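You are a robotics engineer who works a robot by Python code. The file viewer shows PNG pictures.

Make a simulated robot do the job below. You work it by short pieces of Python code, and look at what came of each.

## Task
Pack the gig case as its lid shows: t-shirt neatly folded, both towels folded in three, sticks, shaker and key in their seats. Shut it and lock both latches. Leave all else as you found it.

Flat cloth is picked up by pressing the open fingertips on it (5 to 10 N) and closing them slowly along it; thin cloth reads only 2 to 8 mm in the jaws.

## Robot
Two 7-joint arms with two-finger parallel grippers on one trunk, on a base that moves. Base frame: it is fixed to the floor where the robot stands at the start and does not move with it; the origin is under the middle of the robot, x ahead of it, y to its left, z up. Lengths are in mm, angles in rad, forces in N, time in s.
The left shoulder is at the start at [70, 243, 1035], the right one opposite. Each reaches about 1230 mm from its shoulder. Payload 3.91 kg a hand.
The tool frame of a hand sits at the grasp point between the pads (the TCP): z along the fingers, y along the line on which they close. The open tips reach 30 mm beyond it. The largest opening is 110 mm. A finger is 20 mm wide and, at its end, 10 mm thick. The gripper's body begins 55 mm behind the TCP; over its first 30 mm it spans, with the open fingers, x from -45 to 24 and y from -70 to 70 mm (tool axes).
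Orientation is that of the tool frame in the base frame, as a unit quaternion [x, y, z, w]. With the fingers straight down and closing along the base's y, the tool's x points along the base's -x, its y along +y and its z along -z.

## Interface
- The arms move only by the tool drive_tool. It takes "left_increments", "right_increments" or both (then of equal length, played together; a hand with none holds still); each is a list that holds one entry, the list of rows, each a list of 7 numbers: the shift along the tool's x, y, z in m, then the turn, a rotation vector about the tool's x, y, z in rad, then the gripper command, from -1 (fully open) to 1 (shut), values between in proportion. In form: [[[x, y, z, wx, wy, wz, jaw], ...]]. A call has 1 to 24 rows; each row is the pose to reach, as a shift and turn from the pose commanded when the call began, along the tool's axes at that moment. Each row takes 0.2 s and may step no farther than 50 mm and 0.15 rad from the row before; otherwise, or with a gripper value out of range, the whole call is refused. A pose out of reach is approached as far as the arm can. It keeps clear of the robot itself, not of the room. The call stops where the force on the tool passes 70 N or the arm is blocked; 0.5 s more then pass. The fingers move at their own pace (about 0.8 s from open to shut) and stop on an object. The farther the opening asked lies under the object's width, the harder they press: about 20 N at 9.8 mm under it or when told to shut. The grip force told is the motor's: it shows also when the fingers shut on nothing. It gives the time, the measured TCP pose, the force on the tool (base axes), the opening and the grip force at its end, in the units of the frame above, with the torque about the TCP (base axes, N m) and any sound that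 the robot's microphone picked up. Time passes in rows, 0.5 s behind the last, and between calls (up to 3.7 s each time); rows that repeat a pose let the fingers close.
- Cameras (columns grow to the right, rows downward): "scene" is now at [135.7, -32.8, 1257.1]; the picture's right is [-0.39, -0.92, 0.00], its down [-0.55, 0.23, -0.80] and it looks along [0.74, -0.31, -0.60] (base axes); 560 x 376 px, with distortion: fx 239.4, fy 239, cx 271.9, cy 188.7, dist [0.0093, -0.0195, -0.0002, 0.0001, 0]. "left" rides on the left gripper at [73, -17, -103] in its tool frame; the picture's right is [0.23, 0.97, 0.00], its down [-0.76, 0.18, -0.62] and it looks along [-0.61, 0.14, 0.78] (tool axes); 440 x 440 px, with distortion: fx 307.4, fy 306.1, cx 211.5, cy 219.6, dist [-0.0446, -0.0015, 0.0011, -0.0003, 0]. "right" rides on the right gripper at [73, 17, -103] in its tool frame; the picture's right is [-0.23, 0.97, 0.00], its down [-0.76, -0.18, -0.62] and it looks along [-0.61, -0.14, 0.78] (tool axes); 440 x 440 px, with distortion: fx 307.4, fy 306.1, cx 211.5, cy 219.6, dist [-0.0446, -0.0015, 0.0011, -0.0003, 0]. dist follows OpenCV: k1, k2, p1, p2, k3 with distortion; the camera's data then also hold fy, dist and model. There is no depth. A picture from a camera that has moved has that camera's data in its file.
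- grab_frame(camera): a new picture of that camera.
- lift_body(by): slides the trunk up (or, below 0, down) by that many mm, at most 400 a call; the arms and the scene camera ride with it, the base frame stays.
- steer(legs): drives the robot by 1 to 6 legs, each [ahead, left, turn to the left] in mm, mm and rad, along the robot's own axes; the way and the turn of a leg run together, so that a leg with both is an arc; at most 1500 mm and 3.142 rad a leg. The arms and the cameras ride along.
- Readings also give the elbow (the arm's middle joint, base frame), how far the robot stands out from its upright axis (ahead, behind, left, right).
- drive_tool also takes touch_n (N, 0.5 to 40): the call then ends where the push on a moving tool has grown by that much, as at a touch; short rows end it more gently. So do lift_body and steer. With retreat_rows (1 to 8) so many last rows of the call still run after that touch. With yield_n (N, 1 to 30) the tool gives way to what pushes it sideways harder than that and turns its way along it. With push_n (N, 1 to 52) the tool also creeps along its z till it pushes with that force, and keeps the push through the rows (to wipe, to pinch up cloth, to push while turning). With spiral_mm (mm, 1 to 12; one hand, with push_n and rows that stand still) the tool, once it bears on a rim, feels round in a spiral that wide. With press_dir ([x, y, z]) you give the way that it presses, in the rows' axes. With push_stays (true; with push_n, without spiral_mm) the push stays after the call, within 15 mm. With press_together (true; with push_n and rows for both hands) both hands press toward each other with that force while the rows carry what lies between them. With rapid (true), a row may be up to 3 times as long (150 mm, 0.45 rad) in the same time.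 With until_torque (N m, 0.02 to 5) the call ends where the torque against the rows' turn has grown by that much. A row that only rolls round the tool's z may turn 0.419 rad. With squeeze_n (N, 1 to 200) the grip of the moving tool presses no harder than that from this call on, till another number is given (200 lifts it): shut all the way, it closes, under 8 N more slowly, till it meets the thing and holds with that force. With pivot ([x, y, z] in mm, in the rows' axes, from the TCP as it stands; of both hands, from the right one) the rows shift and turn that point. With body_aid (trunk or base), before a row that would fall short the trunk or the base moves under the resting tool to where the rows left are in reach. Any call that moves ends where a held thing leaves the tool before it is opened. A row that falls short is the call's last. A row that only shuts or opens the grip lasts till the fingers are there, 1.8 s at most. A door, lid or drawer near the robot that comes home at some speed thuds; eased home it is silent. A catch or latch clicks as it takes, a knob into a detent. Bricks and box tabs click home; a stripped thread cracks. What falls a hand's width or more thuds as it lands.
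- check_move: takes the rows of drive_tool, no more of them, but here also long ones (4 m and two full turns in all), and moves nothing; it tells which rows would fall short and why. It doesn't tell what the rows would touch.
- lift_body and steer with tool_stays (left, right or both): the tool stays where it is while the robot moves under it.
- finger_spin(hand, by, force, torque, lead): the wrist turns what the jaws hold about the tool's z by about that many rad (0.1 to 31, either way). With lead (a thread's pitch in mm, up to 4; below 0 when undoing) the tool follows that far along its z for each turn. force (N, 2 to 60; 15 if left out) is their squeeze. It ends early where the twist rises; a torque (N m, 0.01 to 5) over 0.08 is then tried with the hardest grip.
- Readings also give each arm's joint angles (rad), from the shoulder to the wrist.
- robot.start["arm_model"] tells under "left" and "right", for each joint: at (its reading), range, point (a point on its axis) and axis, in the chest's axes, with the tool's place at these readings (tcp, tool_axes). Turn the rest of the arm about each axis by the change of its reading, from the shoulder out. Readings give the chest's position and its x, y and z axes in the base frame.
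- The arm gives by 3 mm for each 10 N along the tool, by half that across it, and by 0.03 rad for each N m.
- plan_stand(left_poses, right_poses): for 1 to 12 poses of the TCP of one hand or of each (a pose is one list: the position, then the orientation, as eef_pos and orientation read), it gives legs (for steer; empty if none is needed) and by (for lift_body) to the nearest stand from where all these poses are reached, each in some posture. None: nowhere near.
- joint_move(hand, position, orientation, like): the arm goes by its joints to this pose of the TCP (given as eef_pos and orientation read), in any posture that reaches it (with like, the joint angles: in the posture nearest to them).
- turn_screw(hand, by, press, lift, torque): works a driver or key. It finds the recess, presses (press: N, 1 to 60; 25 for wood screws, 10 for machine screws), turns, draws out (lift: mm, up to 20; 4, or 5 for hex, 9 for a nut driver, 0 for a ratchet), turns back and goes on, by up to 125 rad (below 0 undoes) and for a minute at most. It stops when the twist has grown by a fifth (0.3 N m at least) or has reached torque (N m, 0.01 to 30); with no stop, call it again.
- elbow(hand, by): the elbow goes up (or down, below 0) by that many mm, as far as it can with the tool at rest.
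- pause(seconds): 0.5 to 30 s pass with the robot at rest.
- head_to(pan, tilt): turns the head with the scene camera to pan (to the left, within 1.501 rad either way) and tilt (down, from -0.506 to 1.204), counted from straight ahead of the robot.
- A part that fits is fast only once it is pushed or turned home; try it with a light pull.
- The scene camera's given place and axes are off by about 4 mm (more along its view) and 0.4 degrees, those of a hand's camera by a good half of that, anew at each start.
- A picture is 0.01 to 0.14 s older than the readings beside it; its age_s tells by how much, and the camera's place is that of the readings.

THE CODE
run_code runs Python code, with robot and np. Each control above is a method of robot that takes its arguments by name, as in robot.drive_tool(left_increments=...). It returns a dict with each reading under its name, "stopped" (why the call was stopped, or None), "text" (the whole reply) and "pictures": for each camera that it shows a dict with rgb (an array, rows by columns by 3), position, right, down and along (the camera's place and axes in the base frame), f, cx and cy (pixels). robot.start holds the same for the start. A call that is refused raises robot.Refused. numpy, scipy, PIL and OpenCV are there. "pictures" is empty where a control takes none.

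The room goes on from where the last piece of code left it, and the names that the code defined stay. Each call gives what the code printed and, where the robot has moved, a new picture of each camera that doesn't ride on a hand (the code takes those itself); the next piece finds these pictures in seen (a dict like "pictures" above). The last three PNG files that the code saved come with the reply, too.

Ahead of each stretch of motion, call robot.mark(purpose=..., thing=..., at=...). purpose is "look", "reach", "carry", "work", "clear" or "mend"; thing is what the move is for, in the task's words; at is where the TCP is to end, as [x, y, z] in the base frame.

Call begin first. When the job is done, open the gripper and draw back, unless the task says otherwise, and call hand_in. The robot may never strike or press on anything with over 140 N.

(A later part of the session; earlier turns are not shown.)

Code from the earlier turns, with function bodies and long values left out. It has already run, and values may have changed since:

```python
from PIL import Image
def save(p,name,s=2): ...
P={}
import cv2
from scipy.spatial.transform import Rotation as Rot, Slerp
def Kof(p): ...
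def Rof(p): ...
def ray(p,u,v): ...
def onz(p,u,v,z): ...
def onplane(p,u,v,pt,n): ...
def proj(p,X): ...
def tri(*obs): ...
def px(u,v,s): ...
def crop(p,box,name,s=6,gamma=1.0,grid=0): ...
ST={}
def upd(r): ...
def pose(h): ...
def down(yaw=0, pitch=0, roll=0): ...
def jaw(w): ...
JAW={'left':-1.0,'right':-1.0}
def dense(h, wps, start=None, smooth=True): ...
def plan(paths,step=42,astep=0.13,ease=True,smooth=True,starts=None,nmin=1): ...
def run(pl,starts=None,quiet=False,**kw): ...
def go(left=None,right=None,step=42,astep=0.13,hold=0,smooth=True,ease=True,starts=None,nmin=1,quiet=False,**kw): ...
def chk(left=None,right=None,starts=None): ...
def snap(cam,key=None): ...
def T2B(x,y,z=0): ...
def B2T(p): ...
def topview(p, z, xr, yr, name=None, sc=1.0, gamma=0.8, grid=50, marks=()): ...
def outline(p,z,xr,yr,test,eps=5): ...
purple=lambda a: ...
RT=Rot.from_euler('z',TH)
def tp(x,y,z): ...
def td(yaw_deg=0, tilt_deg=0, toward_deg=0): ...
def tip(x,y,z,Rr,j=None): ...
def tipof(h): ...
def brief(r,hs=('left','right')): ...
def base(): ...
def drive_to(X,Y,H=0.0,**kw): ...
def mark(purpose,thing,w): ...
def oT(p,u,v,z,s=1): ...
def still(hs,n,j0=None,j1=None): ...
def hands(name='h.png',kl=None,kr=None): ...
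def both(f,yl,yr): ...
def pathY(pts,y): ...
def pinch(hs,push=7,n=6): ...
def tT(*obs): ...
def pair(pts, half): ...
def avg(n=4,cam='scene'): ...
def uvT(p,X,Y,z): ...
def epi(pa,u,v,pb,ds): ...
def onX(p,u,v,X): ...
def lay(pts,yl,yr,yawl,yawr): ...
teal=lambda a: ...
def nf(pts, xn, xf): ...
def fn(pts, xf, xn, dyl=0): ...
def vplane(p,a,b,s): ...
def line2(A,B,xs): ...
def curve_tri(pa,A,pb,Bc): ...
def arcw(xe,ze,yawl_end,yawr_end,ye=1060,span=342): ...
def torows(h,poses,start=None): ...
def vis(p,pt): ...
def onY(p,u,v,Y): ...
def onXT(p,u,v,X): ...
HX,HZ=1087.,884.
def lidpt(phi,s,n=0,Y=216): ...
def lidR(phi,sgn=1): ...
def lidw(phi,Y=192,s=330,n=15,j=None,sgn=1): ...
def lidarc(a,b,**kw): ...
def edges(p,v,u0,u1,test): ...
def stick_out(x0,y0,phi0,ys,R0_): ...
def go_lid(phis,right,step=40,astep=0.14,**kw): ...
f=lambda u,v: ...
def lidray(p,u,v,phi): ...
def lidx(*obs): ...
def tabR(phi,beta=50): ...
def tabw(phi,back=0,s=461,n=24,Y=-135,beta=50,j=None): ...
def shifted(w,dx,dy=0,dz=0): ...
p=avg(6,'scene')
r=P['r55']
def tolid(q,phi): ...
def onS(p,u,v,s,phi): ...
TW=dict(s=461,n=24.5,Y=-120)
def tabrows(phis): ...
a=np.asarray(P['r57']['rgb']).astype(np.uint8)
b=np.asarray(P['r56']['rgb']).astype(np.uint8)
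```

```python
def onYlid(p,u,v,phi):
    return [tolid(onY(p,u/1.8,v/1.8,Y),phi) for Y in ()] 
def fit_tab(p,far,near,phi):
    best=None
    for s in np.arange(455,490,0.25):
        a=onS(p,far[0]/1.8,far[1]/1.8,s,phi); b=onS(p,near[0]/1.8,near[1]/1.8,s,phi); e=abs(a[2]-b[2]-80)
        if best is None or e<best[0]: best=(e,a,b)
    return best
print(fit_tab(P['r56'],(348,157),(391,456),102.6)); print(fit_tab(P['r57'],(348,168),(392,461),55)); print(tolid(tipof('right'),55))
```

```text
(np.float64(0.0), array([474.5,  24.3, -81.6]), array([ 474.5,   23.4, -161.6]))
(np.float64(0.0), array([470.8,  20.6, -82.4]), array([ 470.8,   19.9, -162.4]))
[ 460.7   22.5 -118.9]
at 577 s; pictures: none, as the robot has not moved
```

```python
TW=dict(s=458.5,n=24.5,Y=-120)
run(tabrows([52,48,44,40,36,32,28,24,20,16.5,13,10,7.5,5.5,4,2.8,1.8,1.1,0.6,0.2]))
p=avg(2,'scene'); P['s46']=p; r=snap('right','r58'); save(r,'b.png',2); crop(p,(160,230,400,300),'a.png',s=6,gamma=0.8,grid=10)
```

```text
t=580.2 stopped=stopped in row 11 (right hand): the arm was blocked (forearm on something outside); the commanded pose is now the measured one
 right tipT [ 669.4 -121.  1070.1] zdir [(0.6), (0.77), (-0.23)] xdir [(-0.72), (0.64), (0.26)] F_T [-3.6  5.7 -4.4] Tq [-0.12, 0.12, -0.16] w 13.0 g 3.1 elbowT [ 304. -720.  996.] j [0.154, 0.777, -0.777, 2.461, -2.866, 0.581, -0.901]
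 right joints allow a turn about the tool's z of: [2.967, -2.094] | the right forearm leant on something, up to 69 N | stops so far: 1 | stopped in row 11 (right hand): the arm was blocked (forearm on something outside); the commanded pose is now the measured one
at 580 s; pictures: scene, b.png, a.png
```

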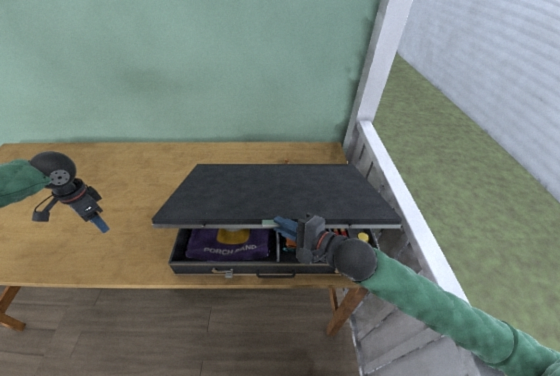

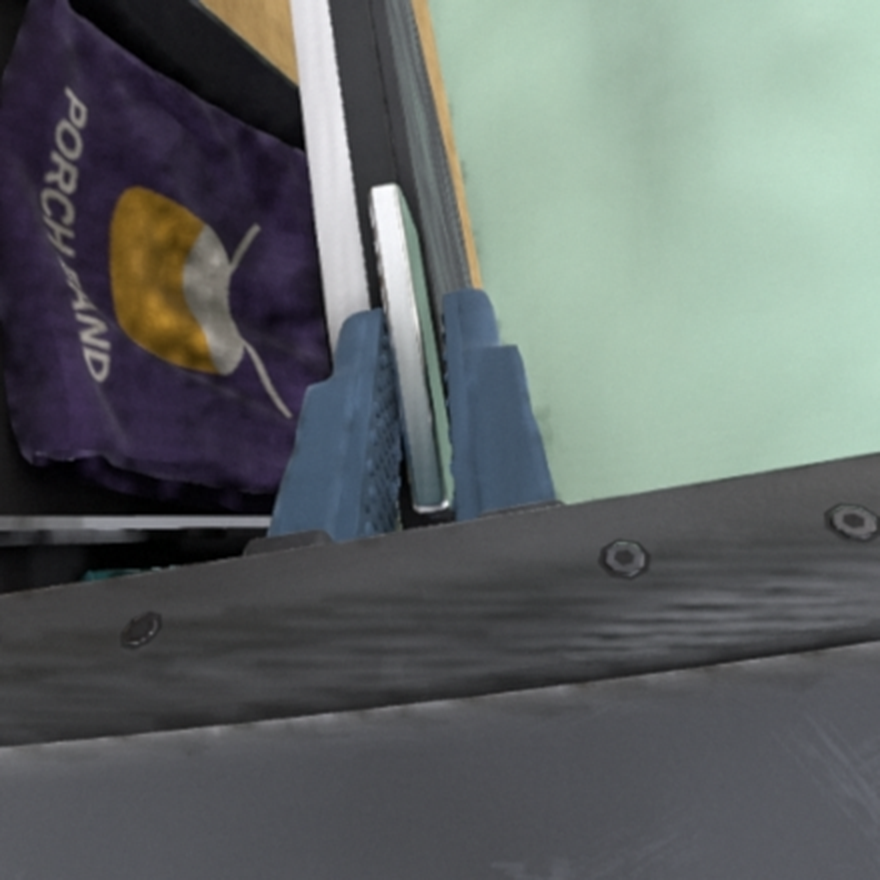

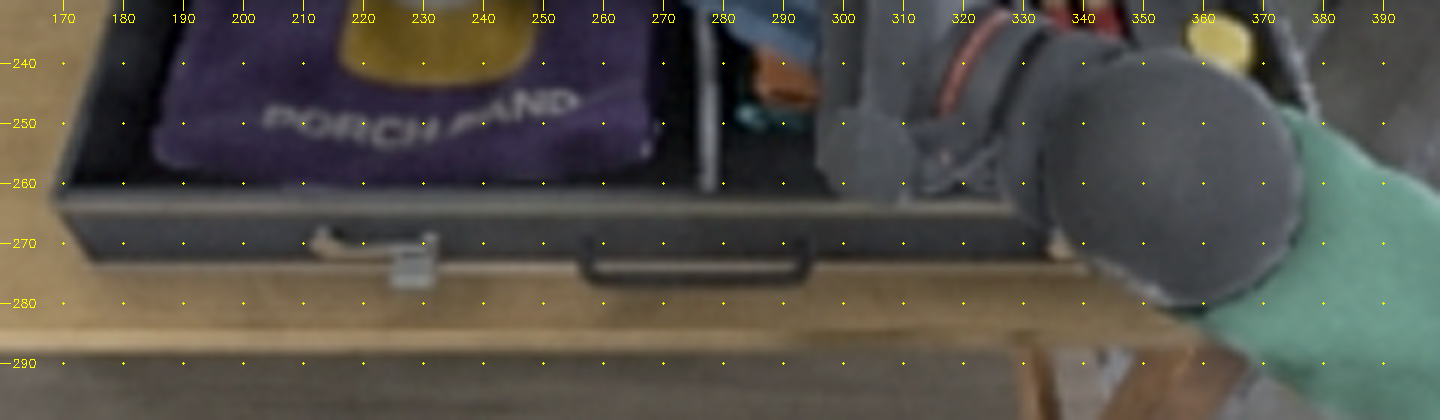

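```python
print(ST['text'])
from scipy.optimize import least_squares
AM=robot.start['arm_model']
def FK(h,q,st=None):
    st=st or ST; m=AM[h]; Rr=np.eye(3); t=np.zeros(3); pts=[]
    for i in range(7):
        p=np.array(m['point'][i]); a=np.array(m['axis'][i]); pts.append(Rr@p+t)
        Ri=Rot.from_rotvec(a/np.linalg.norm(a)*(q[i]-m['at'][i])).as_matrix()
        t=Rr@(p-Ri@p)+t; Rr=Rr@Ri
    tcp=Rr@np.array(m['tcp'])+t; Ax=Rr@np.array(m['tool_axes']).T
    C=np.array(st['chest axes'],float).T; c=np.array(st['chest position'],float)
    return c+C@tcp,Rot.from_matrix(C@Ax),np.array([c+C@p for p in pts])
q=np.array(ST['right_joint angles']); p_,R_,pts=FK('right',q); print(p_,pose('right')[0],(R_.inv()*pose('right')[1]).magnitude(),[B2T(x).round() for x in pts]); print(AM['right']['range'])
```

```text
clock: 580.2
left_eef_pos: [609.2, 528.6, 1038.0]
left_orientation: [0.205, 0.979, 0.001, 0.001]
left_wrist_force: [-0.3, 0.0, -0.2]
left_wrist_torque: [-0.01, -0.05, -0.01]
left_gripper_width: 54.0
left_grasp_force: 0.1
left_joint angles: [0.963, 1.491, -1.264, 2.128, 1.363, -1.339, 0.044]
left_elbow: [152.0, 704.0, 1355.0]
right_eef_pos: [666.9, -13.7, 1076.9]
right_orientation: [0.284, 0.729, 0.619, 0.061]
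right_wrist_force: [-4.6, 4.9, -4.4]
right_wrist_torque: [-0.12, 0.12, -0.16]
right_gripper_width: 13.0
right_grasp_force: 3.1
right_joint angles: [0.154, 0.777, -0.777, 2.461, -2.866, 0.581, -0.901]
right_elbow: [439.0, -647.0, 996.0]
right joints allow a turn about the tool's z of: [2.967, -2.094]
the right forearm leant on something, up to 69 N
trunk travel left (down, up): [-837.0, 103.0]
robot x, y, heading: [165.9, -85.6, 0.196]
stands out: [620.0, 270.0, 870.0, 700.0]
chest position: [172.4, -81.0, 1388.1]
chest axes: [[0.9806, 0.1959, -0.005], [-0.1959, 0.9806, -0.0033], [0.0042, 0.0042, 1.0]]
head pan, tilt: [0.0, 0.799]
stops so far: 1
stopped in row 11 (right hand): the arm was blocked (forearm on something outside); the commanded pose is now the measured one
[ 665.3  -15.3 1080.8] [ 666.9  -13.7 1076.9] 0.005009285376636379 [array([ 219., -270., 1390.]), array([ 219., -357., 1391.]), array([ 237., -471., 1276.]), array([ 307., -718.,  996.]), array([ 397., -583., 1018.]), array([ 535., -291., 1123.]), array([ 568., -249., 1111.])]
[[-1.15192, 2.96706], [-0.40143, 2.56563], [-2.56563, 2.56563], [0.03491, 2.51327], [-2.86234, 2.86234], [-2.00713, 2.00713], [-3.00197, 3.00197]]
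at 580 s; pictures: none, as the robot has not moved
```

```python
def swivel(h,pts):
    S,E,W=pts[1],pts[3],pts[5]; n=(W-S)/np.linalg.norm(W-S); e=(E-S)-((E-S)@n)*n
    out=RT.apply([0,-1 if h=='right' else 1,0]); out=out-(out@n)*n; out/=np.linalg.norm(out); up=np.cross(out,n) if h=='right' else np.cross(n,out)
    return np.degrees(np.arctan2(e@up,e@out))
def IK(h,p,Rr,q0,sw,st=None):
    def f(q):
        a,b,pts=FK(h,q,st); return np.r_[(a-p),300*(b.inv()*Rr).as_rotvec(),2*(swivel(h,pts)-sw)]
    r=least_squares(f,q0); return r.x,FK(h,r.x,st)[2],r.cost
sw0=swivel('right',pts); print('now',sw0)
p0,R0_=FK('right',q)[:2]; qq=q.copy()
for sw in np.arange(round(sw0),60,8):
    qq,pp,c=IK('right',p0,R0_,qq,sw); print(round(sw),qq.round(2),'elbow',B2T(pp[3]).round(),round(c,2))
```

```text
now -30.88839439108062
-31 [ 0.1  0.8 -0.8  2.5 -2.9  0.6 -0.9] elbow [ 307. -718.  996.] 0.0
-23 [ 0.3  0.9 -0.9  2.5 -3.   0.6 -0.7] elbow [ 348. -748. 1038.] 0.0
-15 [ 0.5  0.9 -1.1  2.5 -3.2  0.6 -0.4] elbow [ 391. -769. 1083.] 0.0
-7 [ 0.7  1.  -1.4  2.5 -3.4  0.6 -0.1] elbow [ 435. -781. 1132.] 0.0
1 [ 0.9  1.  -1.6  2.5 -3.5  0.6  0.1] elbow [ 478. -785. 1182.] 0.0
9 [ 1.1  1.  -1.8  2.5 -3.7  0.7  0.3] elbow [ 520. -779. 1233.] 0.0
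17 [ 1.3  0.9 -2.1  2.5 -3.8  0.8  0.5] elbow [ 560. -764. 1283.] 0.0
25 [ 1.5  0.8 -2.2  2.5 -3.8  0.8  0.6] elbow [ 598. -741. 1333.] 0.0
33 [ 1.6  0.8 -2.4  2.5 -3.9  0.9  0.7] elbow [ 631. -709. 1380.] 0.0
41 [ 1.7  0.7 -2.5  2.5 -3.9  1.   0.8] elbow [ 661. -670. 1425.] 0.0
49 [ 1.8  0.6 -2.6  2.5 -3.9  1.1  0.9] elbow [ 685. -624. 1465.] 0.0
57 [ 1.9  0.4 -2.7  2.5 -4.   1.2  1.1] elbow [ 705. -571. 1501.] 0.0
at 580 s; pictures: none, as the robot has not moved
```

```python
def railgap(pts):
    T=np.array([B2T(x) for x in pts]); best=1e9
    for a,b in ((1,3),(3,4),(4,5)):
        for t in np.linspace(0,1,25):
            x=T[a]+(T[b]-T[a])*t; dy=max(-631-x[1],0,x[1]+565); dz=max(x[2]-940,0); best=min(best,np.hypot(dy,dz))
    return round(best)
print('gap now (axis to rail)',railgap(pts))
def tabRL(phi,beta=50):
    a=np.radians(phi); u=np.array([-np.cos(a),0,np.sin(a)]); Yv=np.array([0,-1.,0]); b=np.radians(beta)
    z=-np.cos(b)*u+np.sin(b)*Yv; x=np.sin(b)*u+np.cos(b)*Yv; return RT*Rot.from_matrix(np.stack([x,np.cross(z,x),z],1))
def tabwL(phi,back=0,s=459,n=24.5,Y=-98,beta=50,j=None):
    Rr=tabRL(phi,beta); q=lidpt(phi,s,n,Y)-back*(RT.inv()*Rr).apply([0,0,1]); return tip(*q,Rr,j)
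for Y in (-98,-92):
  for beta in (50,60):
    print(Y,beta,end=' '); chk(left=[tip(600,260,1050,td(0,40,-55)),tabwL(20.6,70,Y=Y,beta=beta),tabwL(20.6,Y=Y,beta=beta,j=jaw(20))])
# right: highest elbow that joint 5 allows, for candidate ways out
def best_sw(p,Rr,q0):
    out=None; qq=q0.copy()
    for sw in np.arange(-50,40,2.):
        qq,pp,c=IK('right',p,Rr,qq,sw)
        if qq[4]>=-2.862 and abs(qq[2])<2.5: out=(sw,qq.round(2).tolist(),B2T(pp[3]).round().tolist(),railgap(pp))
    return out
off=p0-pose('right')[0]
for nm,w in (('stay',tabw(20.95,s=457.2,n=24.5,Y=-121)),('-Y60',tabw(20.95,s=457.2,n=24.5,Y=-181)),('out b65',tabw(20.95,s=490,n=24.5,Y=-135,beta=65)),('out b80',tabw(20.95,s=510,n=24.5,Y=-140,beta=80)),('out b80 -Y',tabw(20.95,s=510,n=24.5,Y=-190,beta=80)),('b40',tabw(20.95,s=457,n=24.5,Y=-190,beta=40))):
    print(nm,best_sw(w[0]+off,w[1],q))
```

```text
gap now (axis to rail) 70
-98 50 left hand would fall short: row 2, 3 (row 2: joint 4 at its end (1 is at the shoulder); short by 170.0 mm and 0.628 rad; another posture of the arm reaches the last pose; with body_aid the robot looks for a place from which the rows are in reach)
-98 60 every row is in reach
-92 50 left hand would fall short: row 2, 3 (row 2: joint 4 at its end (1 is at the shoulder); short by 159.0 mm and 0.611 rad; another posture of the arm reaches the last pose; with body_aid the robot looks for a place from which the rows are in reach)
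-92 60 every row is in reach
stay (np.float64(-32.0), [0.14, 0.76, -0.76, 2.46, -2.83, 0.6, -0.93], [303.0, -714.0, 991.0], 65)
-Y60 (np.float64(-26.0), [0.12, 0.94, -0.72, 2.47, -2.81, 0.46, -0.84], [287.0, -781.0, 1060.0], 124)
out b65 (np.float64(-14.0), [0.45, 1.02, -1.08, 2.44, -2.75, 0.22, -0.79], [368.0, -802.0, 1120.0], 164)
out b80 (np.float64(30.0), [1.69, 0.89, -2.48, 2.37, 1.41, 0.58, -4.71], [580.0, -761.0, 1404.0], 254)
out b80 -Y (np.float64(24.0), [1.69, 1.03, -2.48, 2.37, 1.13, 0.52, -4.48], [517.0, -810.0, 1398.0], 226)
b40 (np.float64(-40.0), [-0.08, 0.74, -0.51, 2.53, -2.86, 0.69, -1.0], [219.0, -709.0, 979.0], 57)
at 580 s; pictures: scene
```

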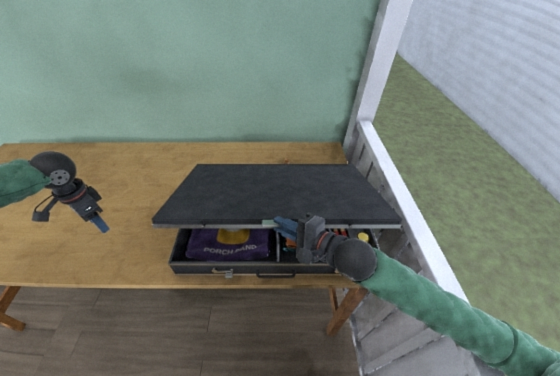

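```python
BL=59
La=[tip(610,330,1020,td(-10,30,-60),jaw(45)),tip(590,150,1060,(tabRL(20.6,BL)*Rot.from_euler('z',0))*Rot.from_rotvec([0,0,0]),jaw(32))]
# smooth turn from the parked attitude to the tab attitude
R_s=pose('left')[1]; R_e=tabRL(20.6,BL); sl=Slerp([0,1],Rot.concatenate([R_s,R_e])); print((R_s.inv()*R_e).magnitude())
La=[tip(640,350,1015,sl(0.3),jaw(45)),tip(585,230,1040,sl(0.65),jaw(36)),tip(590,80,1075,sl(0.92),jaw(30)),tabwL(20.6,55,Y=-96,beta=BL,j=jaw(28))]
Lin=[tabwL(20.6,0,Y=-96,beta=BL,j=jaw(20))]
chk(left=La+Lin)
Rout=[tabw(20.95,s=478,n=24.5,Y=-150,beta=56,j=jaw(30)),tabw(20.95,s=515,n=24.5,Y=-185,beta=70,j=jaw(30))]
for w in Rout:
    for sw in (-36,-31,-25):
        qq,pp,c=IK('right',w[0]+off,w[1],q,sw); print(sw,qq.round(2),B2T(pp[3]).round(),railgap(pp))
hold=(pose('right')[0],pose('right')[1],None)
chk(left=La+Lin+Lin*2+[tabwL(x,Y=-96,beta=BL) for x in (14,7,0)]+[tabwL(0,60,Y=-96,beta=BL)],right=[hold]*5+Rout+[Rout[-1]]*4)
```

```text
1.9070289921648587
left hand would fall short: row 3 (row 3: joint 5 at its end (1 is at the shoulder); short by 37.0 mm and 0.14 rad; another posture of the arm reaches the last pose; with body_aid the robot looks for a place from which the rows are in reach)
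-36 [ 0.   0.8 -0.6  2.5 -2.4  0.5 -1.3] [ 252. -727.  996.] 73
-31 [ 0.1  0.8 -0.7  2.5 -2.5  0.5 -1.1] [ 275. -750. 1022.] 95
-25 [ 0.2  0.9 -0.8  2.5 -2.7  0.4 -0.9] [ 305. -774. 1055.] 120
-36 [-0.1  0.9 -0.4  2.5 -1.6  0.5 -2. ] [ 217. -762. 1030.] 103
-31 [-0.   0.9 -0.5  2.5 -1.6  0.4 -2. ] [ 237. -784. 1058.] 126
-25 [ 0.1  1.  -0.6  2.5 -1.6  0.3 -2. ] [ 264. -808. 1093.] 150
left hand would fall short: row 3 (row 3: joint 5 at its end (1 is at the shoulder); short by 37.0 mm and 0.14 rad; another posture of the arm reaches the last pose; with body_aid the robot looks for a place from which the rows are in reach)
at 580 s; pictures: scene
```

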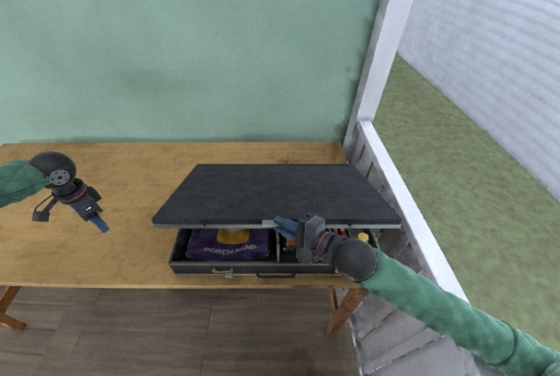

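```python
ql=np.array(ST['left_joint angles']); offL=FK('left',ql)[0]-pose('left')[0]; print(offL,'sw now',swivel('left',FK('left',ql)[2]))
np.set_printoptions(precision=2,suppress=True,linewidth=150)
def wrap(a): return (a+np.pi)%(2*np.pi)-np.pi
def sols(h,w,sw,q0,off):
    qq,pp,c=IK(h,w[0]+off,w[1],q0,sw); a=qq.copy(); a[4:]=wrap(a[4:]); b=a.copy(); b[4]=wrap(a[4]+np.pi); b[5]=-a[5]; b[6]=wrap(a[6]+np.pi)
    return a,b,pp,c
for beta in (59,):
  for phi in (20.6,10,0):
    for sw in (-45,-30,-15,0,15,30):
        a,b,pp,c=sols('left',tabwL(phi,Y=-96,beta=beta),sw,np.array([.9,1.,-1.4,2.3,2.5,-.6,1.]),offL); print(beta,phi,sw,a,b[4:],B2T(pp[3]).round(),round(c,1))
```

```text
[-2.9 -0.9  4.7] sw now -1.7085437088249276
59 20.6 -45 [-0.03  0.64 -0.49  2.42  0.92 -0.62  1.57] [-2.22  0.62 -1.57] [236. 438. 945.] 0.0
59 20.6 -30 [ 0.15  0.84 -0.73  2.42  0.68 -0.43  1.93] [-2.46  0.43 -1.22] [ 303.  513. 1017.] 0.0
59 20.6 -15 [ 0.45  0.98 -1.09  2.42 -2.98  0.32 -0.58] [ 0.16 -0.32  2.56] [ 378.  560. 1102.] 0.0
59 20.6 0 [ 0.89  1.04 -1.57  2.42  2.66  0.37  0.17] [-0.48 -0.37 -2.97] [ 456.  576. 1196.] 0.0
59 20.6 15 [ 1.32  0.98 -2.06  2.42  2.31  0.52  0.64] [-0.83 -0.52 -2.51] [ 532.  560. 1291.] 0.0
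59 20.6 30 [ 1.62  0.84 -2.41  2.42  2.16  0.72  0.9 ] [-0.98 -0.72 -2.24] [ 601.  513. 1381.] 0.0
59 10 -45 [-0.2   0.63 -0.51  2.32  1.15 -0.39  1.01] [-1.99  0.39 -2.13] [162. 431. 944.] 0.0
59 10 -30 [-0.02  0.82 -0.76  2.32  0.73 -0.18  1.54] [-2.41  0.18 -1.6 ] [240. 504. 999.] 0.0
59 10 -15 [ 0.28  0.95 -1.11  2.32  2.45  0.18 -0.08] [-0.7  -0.18  3.06] [ 328.  549. 1066.] 0.0
59 10 0 [ 0.68  1.01 -1.57  2.32  2.    0.38  0.47] [-1.14 -0.38 -2.67] [ 421.  565. 1140.] 0.0
59 10 15 [ 1.09  0.95 -2.04  2.32  1.91  0.61  0.67] [-1.23 -0.61 -2.47] [ 513.  549. 1216.] 0.0
59 10 30 [ 1.38  0.81 -2.39  2.32  1.91  0.84  0.79] [-1.24 -0.84 -2.35] [ 597.  504. 1288.] 0.0
59 0 -45 [-0.26  0.6  -0.55  2.15  1.85 -0.3   0.06] [-1.29  0.3  -3.08] [132. 417. 939.] 0.0
59 0 -30 [-0.08  0.78 -0.8   2.15  2.77 -0.11 -0.76] [-0.38  0.11  2.38] [211. 487. 983.] 0.0
59 0 -15 [ 0.19  0.9  -1.14  2.15  1.16  0.23  0.94] [-1.98 -0.23 -2.2 ] [ 303.  530. 1036.] 0.0
59 0 0 [ 0.55  0.95 -1.57  2.15  1.45  0.46  0.76] [-1.69 -0.46 -2.38] [ 400.  545. 1095.] 0.0
59 0 15 [ 0.91  0.9  -2.    2.15  1.58  0.7   0.73] [-1.56 -0.7  -2.41] [ 497.  530. 1155.] 0.0
59 0 30 [ 1.19  0.77 -2.35  2.15  1.68  0.93  0.75] [-1.47 -0.93 -2.39] [ 585.  487. 1212.] 0.0
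at 580 s; pictures: none, as the robot has not moved
```

```python
def handpts(p,Rr):
    loc=[(0,0,30),(0,25,30),(0,-25,30),(0,35,-30),(0,-35,-30)]+[(x,y,z) for x in (-45,24) for y in (-70,70) for z in (-55,-110)]+[(-70,0,-85),(-70,0,-120),(100,0,-100),(100,0,-130),(0,0,-190)]
    return np.array([B2T(p+Rr.apply(l)) for l in loc])
def lidgap(P_,phi):
    a=np.radians(phi); d=P_-np.array([HX,0,HZ]); s=d@[-np.cos(a),0,np.sin(a)]; n=d@[np.sin(a),0,np.cos(a)]; y=P_[:,1]
    return np.sqrt(np.maximum(np.maximum(s-465,-s),0)**2+np.maximum(np.maximum(n-32,-n),0)**2+np.maximum(np.maximum(y-216,-471-y),0)**2).min()
def jsim(h,q0,q1,phi,off,n=10):
    for t in np.linspace(0,1,n+1):
        p,Rr,pts=FK(h,q0+(q1-q0)*t); print('  ',round(t,2),'tip',B2T(p-off+30*Rr.apply([0,0,1])).round(),'elbow',B2T(pts[3]).round(),'lidgap',round(lidgap(handpts(p-off,Rr),phi)),'rail',railgap(pts))
wpre=tabwL(20.6,75,Y=-96,beta=BL,j=jaw(28))
a,b,pp,c=sols('left',wpre,20,np.array([1.32,.98,-2.06,2.42,2.31,.52,.64]),offL); print(a,b); qpre=a if a[5]>0 else b
jsim('left',ql,qpre,20.6,offL)
```

```text
[ 1.59  1.09 -2.4   2.5   2.04  0.56  0.89] [ 1.59  1.09 -2.4   2.5  -1.1  -0.56 -2.25]
   0.0 tip [ 701.  399. 1008.] elbow [ 290.  664. 1353.] lidgap 103 rail 826
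   0.1 tip [704. 320. 990.] elbow [ 309.  661. 1342.] lidgap 45 rail 826
   0.2 tip [701. 243. 983.] elbow [ 330.  656. 1334.] lidgap 22 rail 826
   0.3 tip [693. 173. 986.] elbow [ 351.  650. 1328.] lidgap 0 rail 826
   0.4 tip [681. 112. 997.] elbow [ 372.  644. 1326.] lidgap 0 rail 826
   0.5 tip [ 668.   61. 1013.] elbow [ 394.  637. 1326.] lidgap 0 rail 825
   0.6 tip [ 656.   21. 1030.] elbow [ 415.  630. 1328.] lidgap 0 rail 800
   0.7 tip [ 645.   -8. 1048.] elbow [ 436.  622. 1334.] lidgap 5 rail 779
   0.8 tip [ 637.  -26. 1063.] elbow [ 456.  613. 1342.] lidgap 17 rail 763
   0.9 tip [ 632.  -34. 1075.] elbow [ 476.  604. 1353.] lidgap 17 rail 752
   1.0 tip [ 630.  -32. 1082.] elbow [ 494.  595. 1367.] lidgap 32 rail 745
at 580 s; pictures: none, as the robot has not moved
```

```python
def minGap(h,q0,q1,phi,off,n=20):
    g=[]
    for t in np.linspace(0,1,n+1):
        p,Rr,pts=FK(h,q0+(q1-q0)*t); g.append(lidgap(handpts(p-off,Rr),phi))
    return round(min(g[:-4])),round(min(g))
for pos in ((585,230,1040),(560,260,1030),(540,240,1000),(560,200,1020),(570,290,1060)):
    for fr in (0.5,0.65,0.8):
        w=tip(*pos,sl(fr)); out=[]
        for sw in (-10,5):
            qq,pp,c=IK('left',w[0]+offL,w[1],np.array([.9,1.3,-1.4,2.3,1.8,-.6,.2]),sw); out.append((qq.round(2).tolist(),minGap('left',qq,qpre,20.6,offL)))
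        print(pos,fr,out)
```

```text
(585, 230, 1040) 0.5 [([2.14, 1.75, -2.53, 2.37, 1.85, -0.89, 0.42], (12, 12)), ([0.38, 1.69, -0.9, 2.37, 2.01, -0.66, 0.3], (14, 14))]
(585, 230, 1040) 0.65 [([1.87, 1.77, -2.36, 2.33, 2.13, -0.7, 0.29], (10, 10)), ([0.44, 1.72, -1.07, 2.33, 2.45, -0.51, 0.0], (10, 10))]
(585, 230, 1040) 0.8 [([1.69, 1.78, -2.3, 2.31, 2.54, -0.54, 0.01], (2, 2)), ([0.37, 1.74, -1.12, 2.31, 3.06, -0.46, -0.48], (10, 10))]
(560, 260, 1030) 0.5 [([1.81, 1.79, -2.25, 2.36, 1.9, -0.88, 0.3], (22, 22)), ([0.58, 1.75, -1.16, 2.36, 2.09, -0.65, 0.16], (16, 16))]
(560, 260, 1030) 0.65 [([1.61, 1.81, -2.16, 2.32, 2.22, -0.71, 0.14], (10, 10)), ([0.54, 1.78, -1.23, 2.32, 2.55, -0.54, -0.17], (13, 13))]
(560, 260, 1030) 0.8 [([1.47, 1.82, -2.13, 2.29, 2.65, -0.59, -0.15], (4, 4)), ([0.43, 1.79, -1.25, 2.29, 3.13, -0.52, -0.6], (13, 13))]
(540, 240, 1000) 0.5 [([1.8, 1.78, -2.34, 2.38, 1.83, -0.8, 0.32], (23, 23)), ([0.42, 1.73, -1.09, 2.38, 2.01, -0.56, 0.19], (25, 25))]
(540, 240, 1000) 0.65 [([1.6, 1.79, -2.25, 2.34, 2.18, -0.62, 0.11], (16, 16)), ([0.38, 1.75, -1.17, 2.34, 2.57, -0.45, -0.24], (19, 19))]
(540, 240, 1000) 0.8 [([1.48, 1.79, -2.24, 2.31, 2.69, -0.52, -0.25], (10, 10)), ([0.27, 1.75, -1.17, 2.31, 3.23, -0.47, -0.77], (18, 18))]
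(560, 200, 1020) 0.5 [([5.32, 1.4, -5.8, 2.42, 1.74, -0.82, 0.49], (15, 15)), ([0.17, 1.68, -0.76, 2.42, 1.89, -0.58, 0.39], (28, 28))]
(560, 200, 1020) 0.65 [([1.89, 1.76, -2.46, 2.39, 2.04, -0.61, 0.33], (21, 21)), ([0.27, 1.71, -0.98, 2.39, 2.39, -0.41, 0.02], (24, 24))]
(560, 200, 1020) 0.8 [([1.71, 1.76, -2.41, 2.36, 2.53, -0.45, -0.03], (13, 13)), ([0.2, 1.71, -1.03, 2.36, 3.16, -0.38, -0.63], (18, 18))]
(570, 290, 1060) 0.5 [([1.77, 1.82, -2.12, 2.33, 1.98, -0.97, 0.26], (7, 7)), ([0.75, 1.79, -1.25, 2.33, 2.17, -0.75, 0.11], (10, 10))]
(570, 290, 1060) 0.65 [([1.59, 1.85, -2.05, 2.29, 2.27, -0.8, 0.14], (4, 4)), ([0.69, 1.82, -1.3, 2.29, 2.57, -0.64, -0.14], (6, 6))]
(570, 290, 1060) 0.8 [([1.43, 1.86, -2.02, 2.27, 2.65, -0.68, -0.09], (0, 0)), ([0.58, 1.83, -1.32, 2.27, 3.06, -0.61, -0.48], (7, 7))]
at 580 s; pictures: none, as the robot has not moved
```

```python
Lm=[tip(615,345,1010,sl(0.25),jaw(42)),tip(545,215,1010,sl(0.55),jaw(28))]
r=chk(left=Lm)
if 'every row' in r['text']:
    mark('mend','lid',tabwL(20.6,0,Y=-96,beta=BL))
    go(left=Lm,astep=0.14)
    qn=np.array(ST['left_joint angles']); wpre=tabwL(20.6,70,Y=-96,beta=BL)
    a,b,pp,c=sols('left',wpre,18,qpre,offL); qpre=a if a[5]>0 else b
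    print(qpre); jsim('left',qn,qpre,20.6,offL)
```

```text
every row is in reach
t=582.6 stopped=None
 left tipT [ 545.36  215.69 1011.26] zdir [(0.1), (-0.72), (-0.69)] xdir [(-0.99), (-0.1), (-0.04)] F_T [ 0.04  0.2  -0.8 ] Tq [-0.11, -0.04, 0.0] w 27.0 g 0.2 elbowT [ 199.  666. 1416.] j [0.782, 1.693, -1.426, 2.396, 2.014, -0.559, 0.251]
 left joints allow a turn about the tool's z of: [3.142, -2.793] | the right forearm leant on something, up to 10 N | stops so far: 1
[ 1.53  1.1  -2.32  2.49  2.06  0.53  0.86]
   0.0 tip [ 546.  216. 1011.] elbow [ 200.  667. 1415.] lidgap 92 rail 825
   0.1 tip [ 563.  179. 1012.] elbow [ 221.  668. 1390.] lidgap 78 rail 825
   0.2 tip [ 578.  144. 1016.] elbow [ 245.  667. 1368.] lidgap 56 rail 825
   0.3 tip [ 591.  111. 1022.] elbow [ 271.  664. 1351.] lidgap 36 rail 825
   0.4 tip [ 602.   80. 1030.] elbow [ 300.  659. 1337.] lidgap 29 rail 825
   0.5 tip [ 611.   52. 1039.] elbow [ 330.  653. 1328.] lidgap 25 rail 825
   0.6 tip [ 617.   27. 1048.] elbow [ 362.  644. 1324.] lidgap 24 rail 805
   0.7 tip [ 623.    6. 1057.] elbow [ 394.  635. 1324.] lidgap 24 rail 784
   0.8 tip [ 626.  -12. 1066.] elbow [ 425.  623. 1330.] lidgap 25 rail 766
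   0.9 tip [ 630.  -26. 1074.] elbow [ 456.  610. 1340.] lidgap 27 rail 752
   1.0 tip [ 632.  -36. 1081.] elbow [ 485.  596. 1354.] lidgap 29 rail 741
at 583 s; pictures: scene
```

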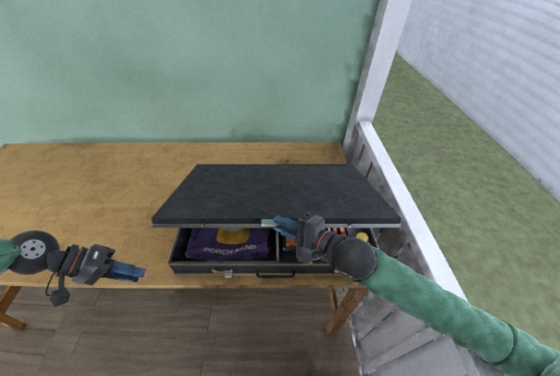

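```python
w=tabw(21.1,s=457,n=24.5,Y=-134,beta=56)
for sw in (-36,-31): 
    qq,pp,c=IK('right',w[0]+off,w[1],q,sw); print(sw,qq.round(2),railgap(pp))
r=chk(right=[w])
if 'every row' in r['text']:
    go(right=[w],nmin=3)
    print('rail gap',railgap(FK('right',np.array(ST['right_joint angles']))[2]))
    if not ST['stopped']:
        r=upd(robot.joint_move(hand='left',position=[float(v) for v in wpre[0]],orientation=[float(v) for v in wpre[1].as_quat()],like=[float(v) for v in qpre])); brief(r)
l,r=hands('b.png','l59','r59')
```

```text
-36 [ 0.07  0.75 -0.64  2.43 -2.47  0.53 -1.26] 61
-31 [ 0.14  0.82 -0.72  2.43 -2.57  0.48 -1.12] 83
every row is in reach
t=583.7 stopped=None
 right tipT [ 669.67 -133.44 1071.18] zdir [(0.52), (0.83), (-0.2)] xdir [(-0.78), (0.55), (0.3)] F_T [-3.02  4.27 -3.9 ] Tq [-0.14, 0.02, -0.18] w 13.0 g 2.3 elbowT [ 311. -747. 1025.] j [0.18, 0.845, -0.773, 2.429, -2.628, 0.454, -1.044]
 right joints allow a turn about the tool's z of: [3.665, -2.269] | stops so far: 1
rail gap 95
t=587.4 stopped=None
 left tipT [ 632.65  -35.71 1080.53] zdir [(0.48), (-0.86), (-0.18)] xdir [(-0.8), (-0.52), (0.3)] F_T [-0.14  0.33 -0.5 ] Tq [-0.05, -0.05, 0.0] w 27.0 g 0.1 elbowT [ 473.  600. 1344.] j [1.478, 1.122, -2.267, 2.491, 2.072, 0.503, 0.829]
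 right tipT [ 670.05 -133.45 1071.27] zdir [(0.52), (0.83), (-0.2)] xdir [(-0.78), (0.56), (0.3)] F_T [-1.22  2.59 -3.3 ] Tq [-0.19, 0.0, -0.11] w 12.6 g 2.5 elbowT [ 311. -746. 1023.] j [0.178, 0.841, -0.771, 2.435, -2.634, 0.461, -1.042]
 stops so far: 1
at 587 s; pictures: scene, b.png
```

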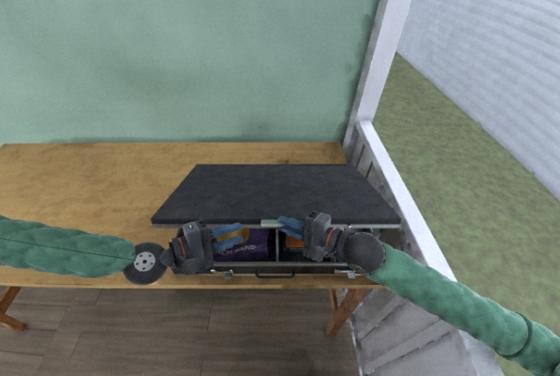

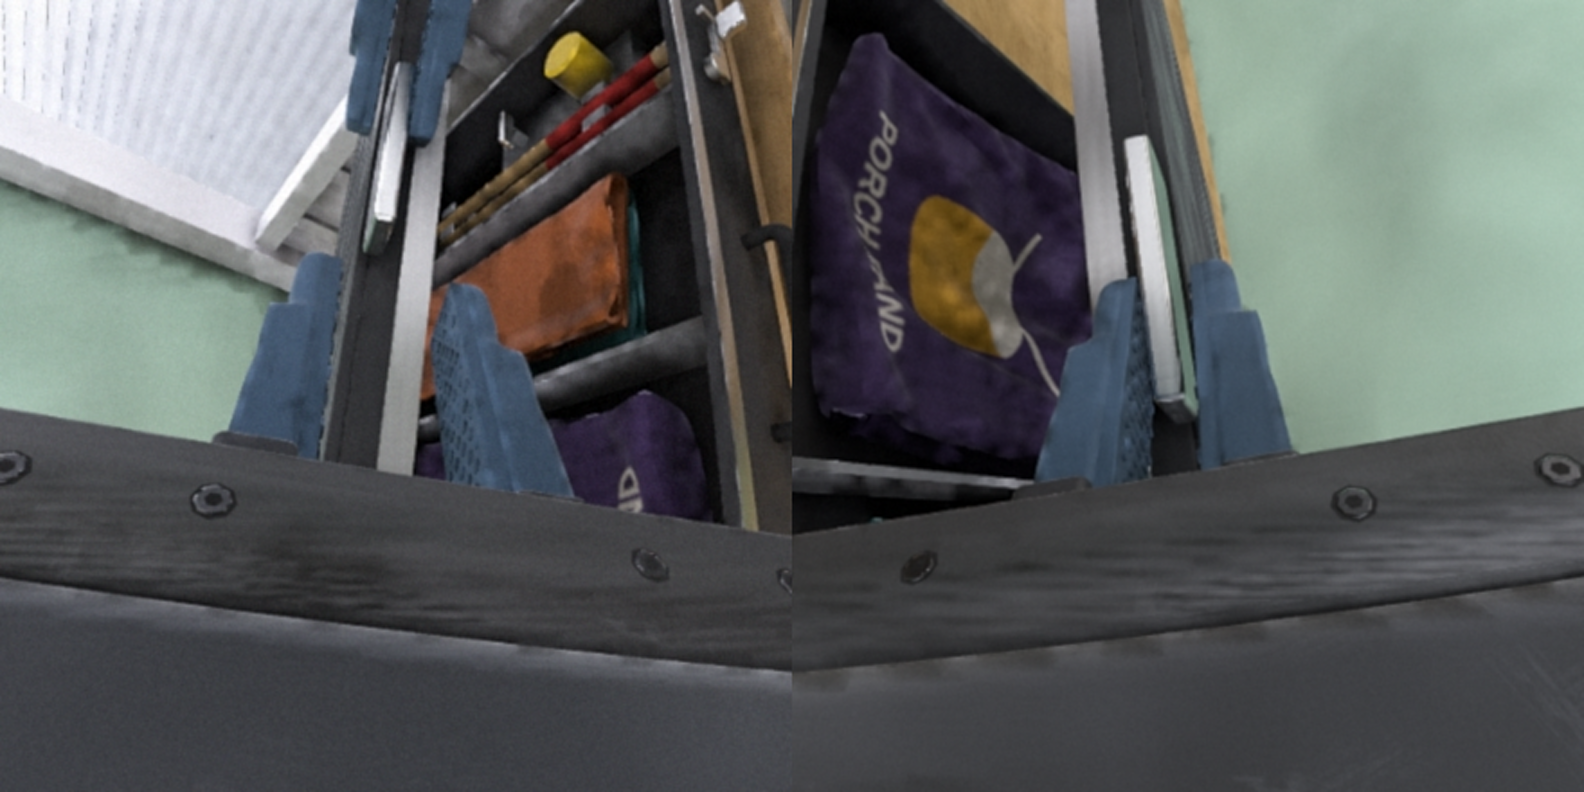

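```python
e,a,b=fit_tab(P['l59'],(384,216),(404,63),20.6); print(e,a,b)
sL=a[0]-12.5; nL=(a[1]+b[1])/2; print(sL,nL)
if e<1 and abs(sL-459)<6 and abs(nL-24.5)<6:
    TL=dict(s=sL,n=nL+2.0,Y=-103,beta=BL)
    Lin=[tabwL(20.6,25,j=jaw(24),**TL),tabwL(20.6,0,j=jaw(20),**TL)]
    r=chk(left=Lin)
    if 'every row' in r['text']:
        go(left=Lin,step=24,quiet=True); go(left=[tabwL(20.6,0,j=jaw(12),**TL)]); brief(ST)
l,r=hands('b.png','l60','r60')
```

```text
0.0 [465.7  23.5 -89.9] [ 465.7   24.4 -169.9]
453.2 23.95
every row is in reach
t=589.4 stopped=None
 left tipT [ 672.27 -102.56 1068.  ] zdir [(0.48), (-0.86), (-0.18)] xdir [(-0.8), (-0.51), (0.3)] F_T [-0.14  0.33 -0.4 ] Tq [-0.06, -0.05, -0.01] w 12.2 g 0.0 elbowT [ 549.  545. 1312.] j [1.391, 0.944, -2.136, 2.407, 2.251, 0.567, 0.712]
 left joints allow a turn about the tool's z of: [4.014, -2.967] | stops so far: 1
t=589.4 stopped=None
 left tipT [ 672.27 -102.56 1068.  ] zdir [(0.48), (-0.86), (-0.18)] xdir [(-0.8), (-0.51), (0.3)] F_T [-0.14  0.33 -0.4 ] Tq [-0.06, -0.05, -0.01] w 12.2 g 0.0 elbowT [ 549.  545. 1312.] j [1.391, 0.944, -2.136, 2.407, 2.251, 0.567, 0.712]
 right tipT [ 670.03 -133.55 1071.17] zdir [(0.52), (0.83), (-0.2)] xdir [(-0.78), (0.56), (0.3)] F_T [-1.98  4.37 -3.3 ] Tq [-0.2, 0.0, -0.18] w 12.6 g 1.8 elbowT [ 310. -746. 1023.] j [0.176, 0.841, -0.773, 2.435, -2.635, 0.459, -1.044]
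 left joints allow a turn about the tool's z of: [4.014, -2.967] | stops so far: 1
at 589 s; pictures: scene, b.png
```

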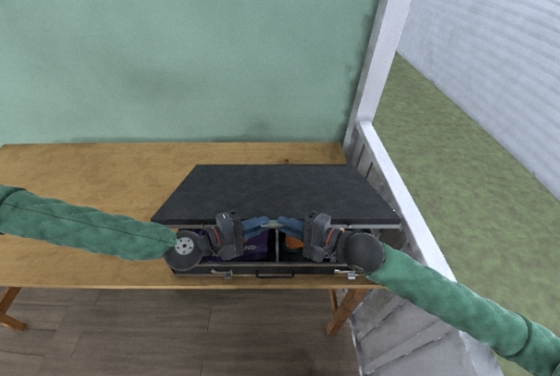

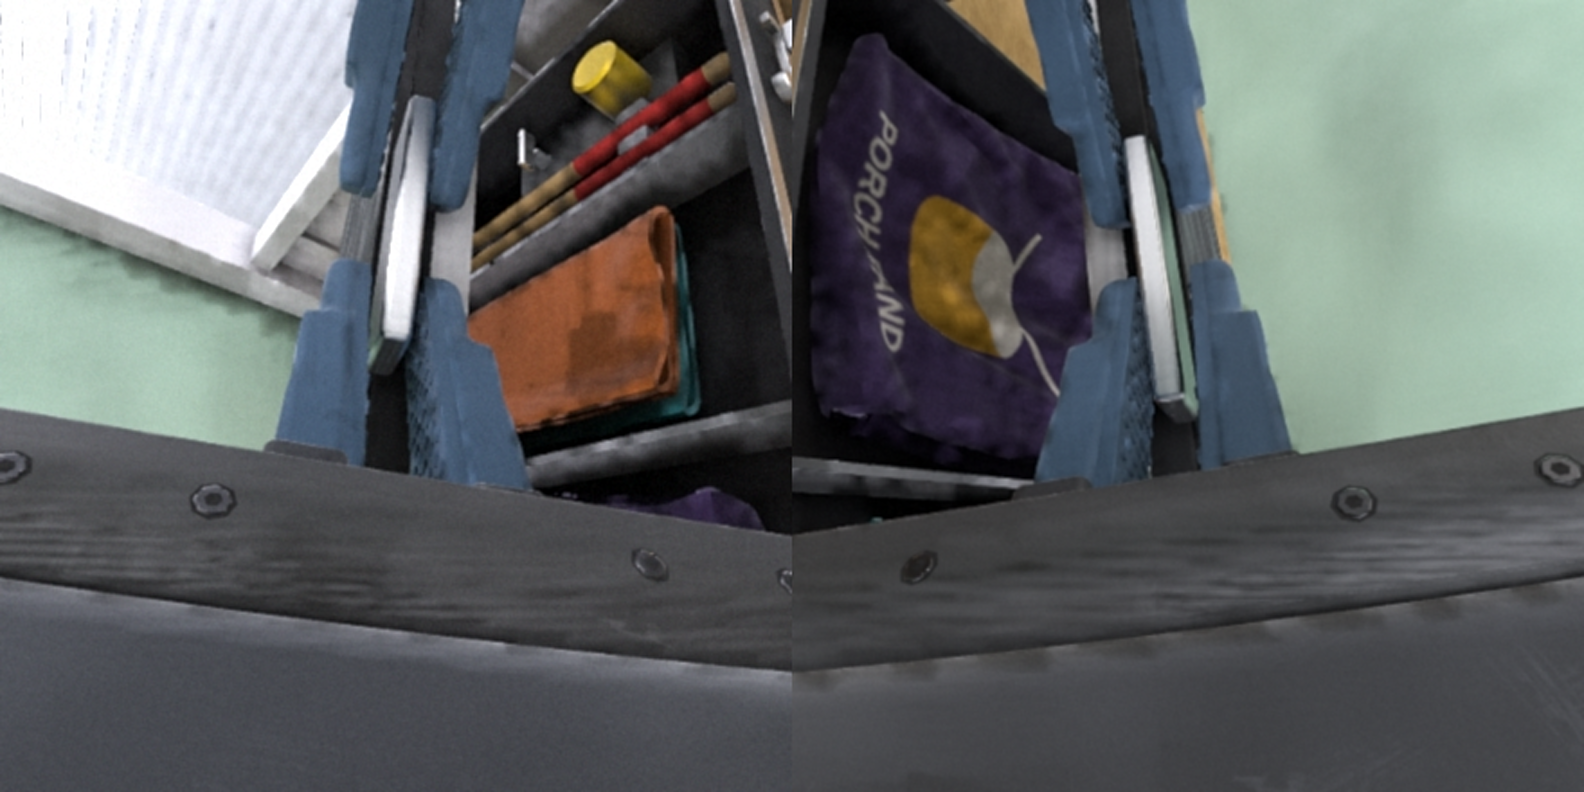

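```python
RP=td(-90,25,90)
R2=tabR(21,70); slr=Slerp([0,1],Rot.concatenate([R2,RP]))
Rout=[tabw(21.1,s=480,n=24.5,Y=-158,beta=60,j=jaw(28)),tabw(21.6,s=515,n=24.5,Y=-215,beta=70,j=jaw(34)),tip(635,-330,1150,slr(0.45),jaw(45)),tip(700,-480,1170,RP,jaw(60))]
qq=np.array(ST['right_joint angles'])
for w in Rout:
    o=[]
    for sw in (-40,-25,-10):
        q2,pp,c=IK('right',w[0]+off,w[1],qq,sw); o.append((railgap(pp),q2[3:6].round(1).tolist()))
    qq=IK('right',w[0]+off,w[1],qq,-25)[0]; print(o)
r=chk(right=Rout)
if 'every row' in r['text']:
    mark('clear','lid',Rout[-1])
    r=upd(robot.drive_tool(**still(('right',),1,None,jaw(26)))); brief(r)
    go(right=Rout,step=36); print('rail gap',railgap(FK('right',np.array(ST['right_joint angles']))[2])); brief(ST,('left',))
l,r=hands('b.png','l61','r61')
```

```text
[(62, [2.5, -2.2, 0.5]), (126, [2.5, -2.5, 0.4]), (186, [2.5, -3.2, 0.3])]
[(104, [2.5, -1.5, 0.6]), (167, [2.5, -1.4, 0.3]), (204, [2.5, -0.8, 0.1])]
[(197, [2.5, -1.7, 1.1]), (284, [2.5, -1.6, 0.9]), (339, [2.5, -1.6, 0.6])]
[(225, [2.2, -1.5, 1.9]), (322, [2.2, -1.4, 1.6]), (405, [2.2, -1.3, 1.4])]
right hand would fall short: row 3 (row 3: joint 4 at its end (1 is at the shoulder); short by 60.0 mm and 0.279 rad; another posture of the arm reaches the last pose; with body_aid the robot looks for a place from which the rows are in reach)
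at 589 s; pictures: scene, b.png
```

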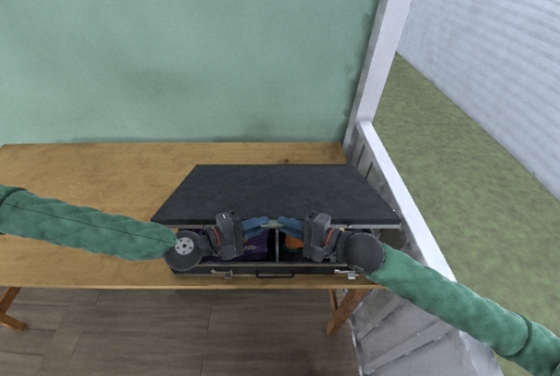

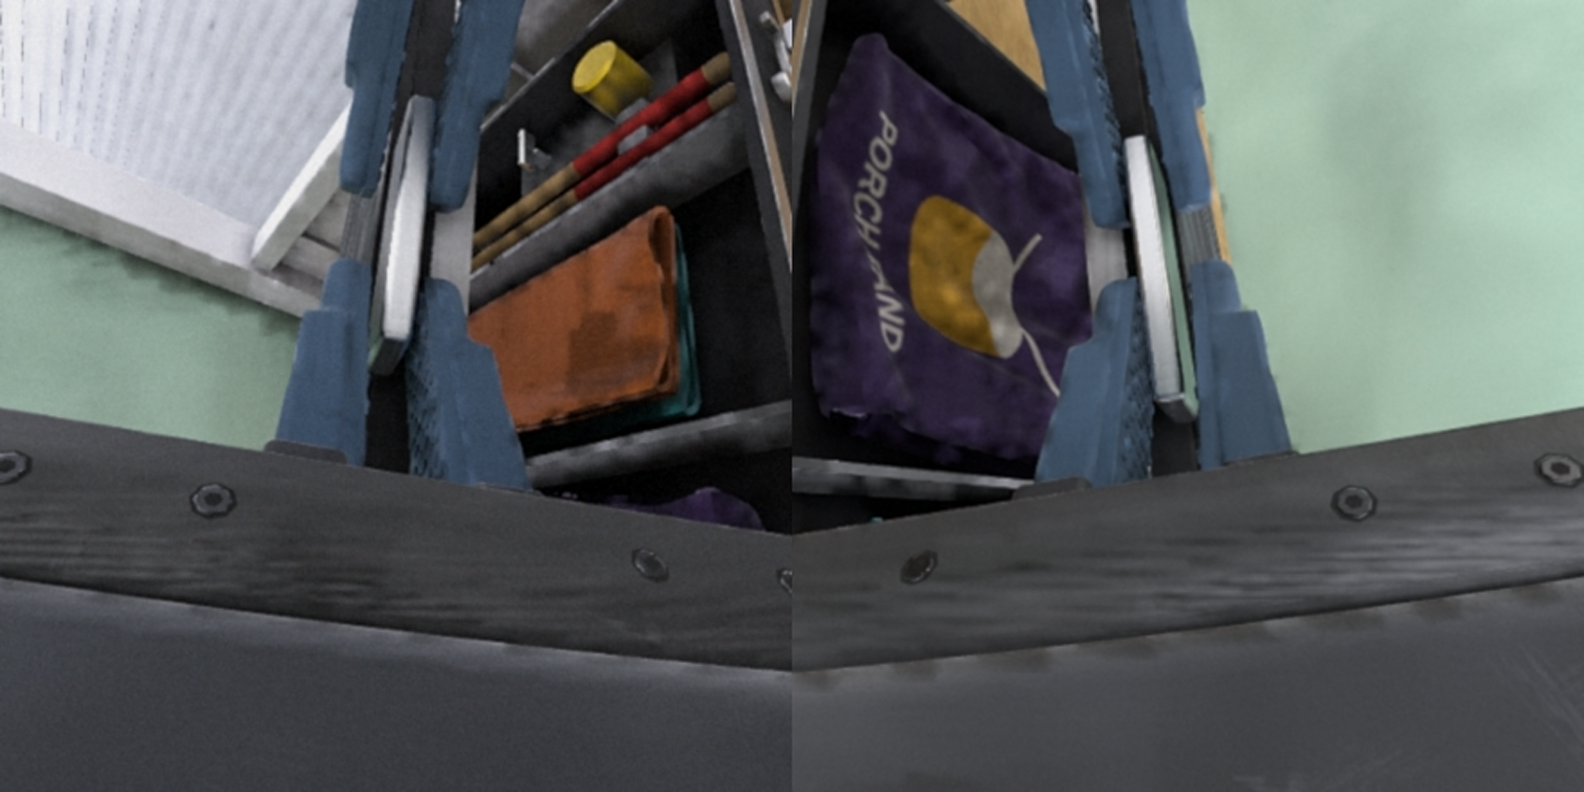

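```python
def pathgap(h,w,phi,skip=0):
    pl=plan({h:w},step=20)[h]; return [round(lidgap(handpts(p,Rr),phi)) for p,Rr,j in pl]
cands=[[tabw(21.1,s=480,n=24.5,Y=-158,beta=60,j=jaw(28)),tabw(22,s=512,n=24.5,Y=-215,beta=72,j=jaw(34)),tip(645,-330,1160,slr(0.15),jaw(45)),tip(700,-440,1210,slr(0.55),jaw(52)),tip(760,-520,1200,RP,jaw(60))],
       [tabw(21.1,s=480,n=24.5,Y=-158,beta=60,j=jaw(28)),tabw(22,s=512,n=24.5,Y=-215,beta=72,j=jaw(34)),tip(630,-380,1130,slr(0.1),jaw(45)),tip(680,-480,1190,slr(0.5),jaw(52)),tip(750,-540,1190,RP,jaw(60))]]
for Rout in cands:
    r=chk(right=Rout); g=pathgap('right',Rout,20.6); print(g)
    if 'every row' in r['text'] and min(g[5:])>=10:
        mark('clear','lid',Rout[-1])
        r=upd(robot.drive_tool(**still(('right',),1,None,jaw(26)))); brief(r)
        go(right=Rout,step=36); print('rail gap',railgap(FK('right',np.array(ST['right_joint angles']))[2])); brief(ST,('left',)); break
l,r=hands('b.png','l61','r61')
```

```text
right hand would fall short: row 3, 4, 5 (row 3: joint 3, 5 at its end (1 is at the shoulder); short by 21.0 mm and 0.035 rad; another posture of the arm reaches the last pose; with body_aid the robot looks for a place from which the rows are in reach)
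[0, 11, 13, 15, 16, 20, 29, 38, 47, 51, 53, 54, 60, 70, 82, 96, 107, 115, 120, 122, 124, 129, 136, 144, 148]
right hand would fall short: row 3, 4, 5 (row 3: joint 3, 5 at its end (1 is at the shoulder); short by 44.0 mm and 0.035 rad; another posture of the arm reaches the last pose; with body_aid the robot looks for a place from which the rows are in reach)
[0, 11, 14, 15, 16, 19, 24, 29, 32, 35, 38, 42, 50, 51, 56, 60, 67, 76, 85, 93, 99, 105, 111, 120, 130, 140, 145]
at 589 s; pictures: scene, b.png
```

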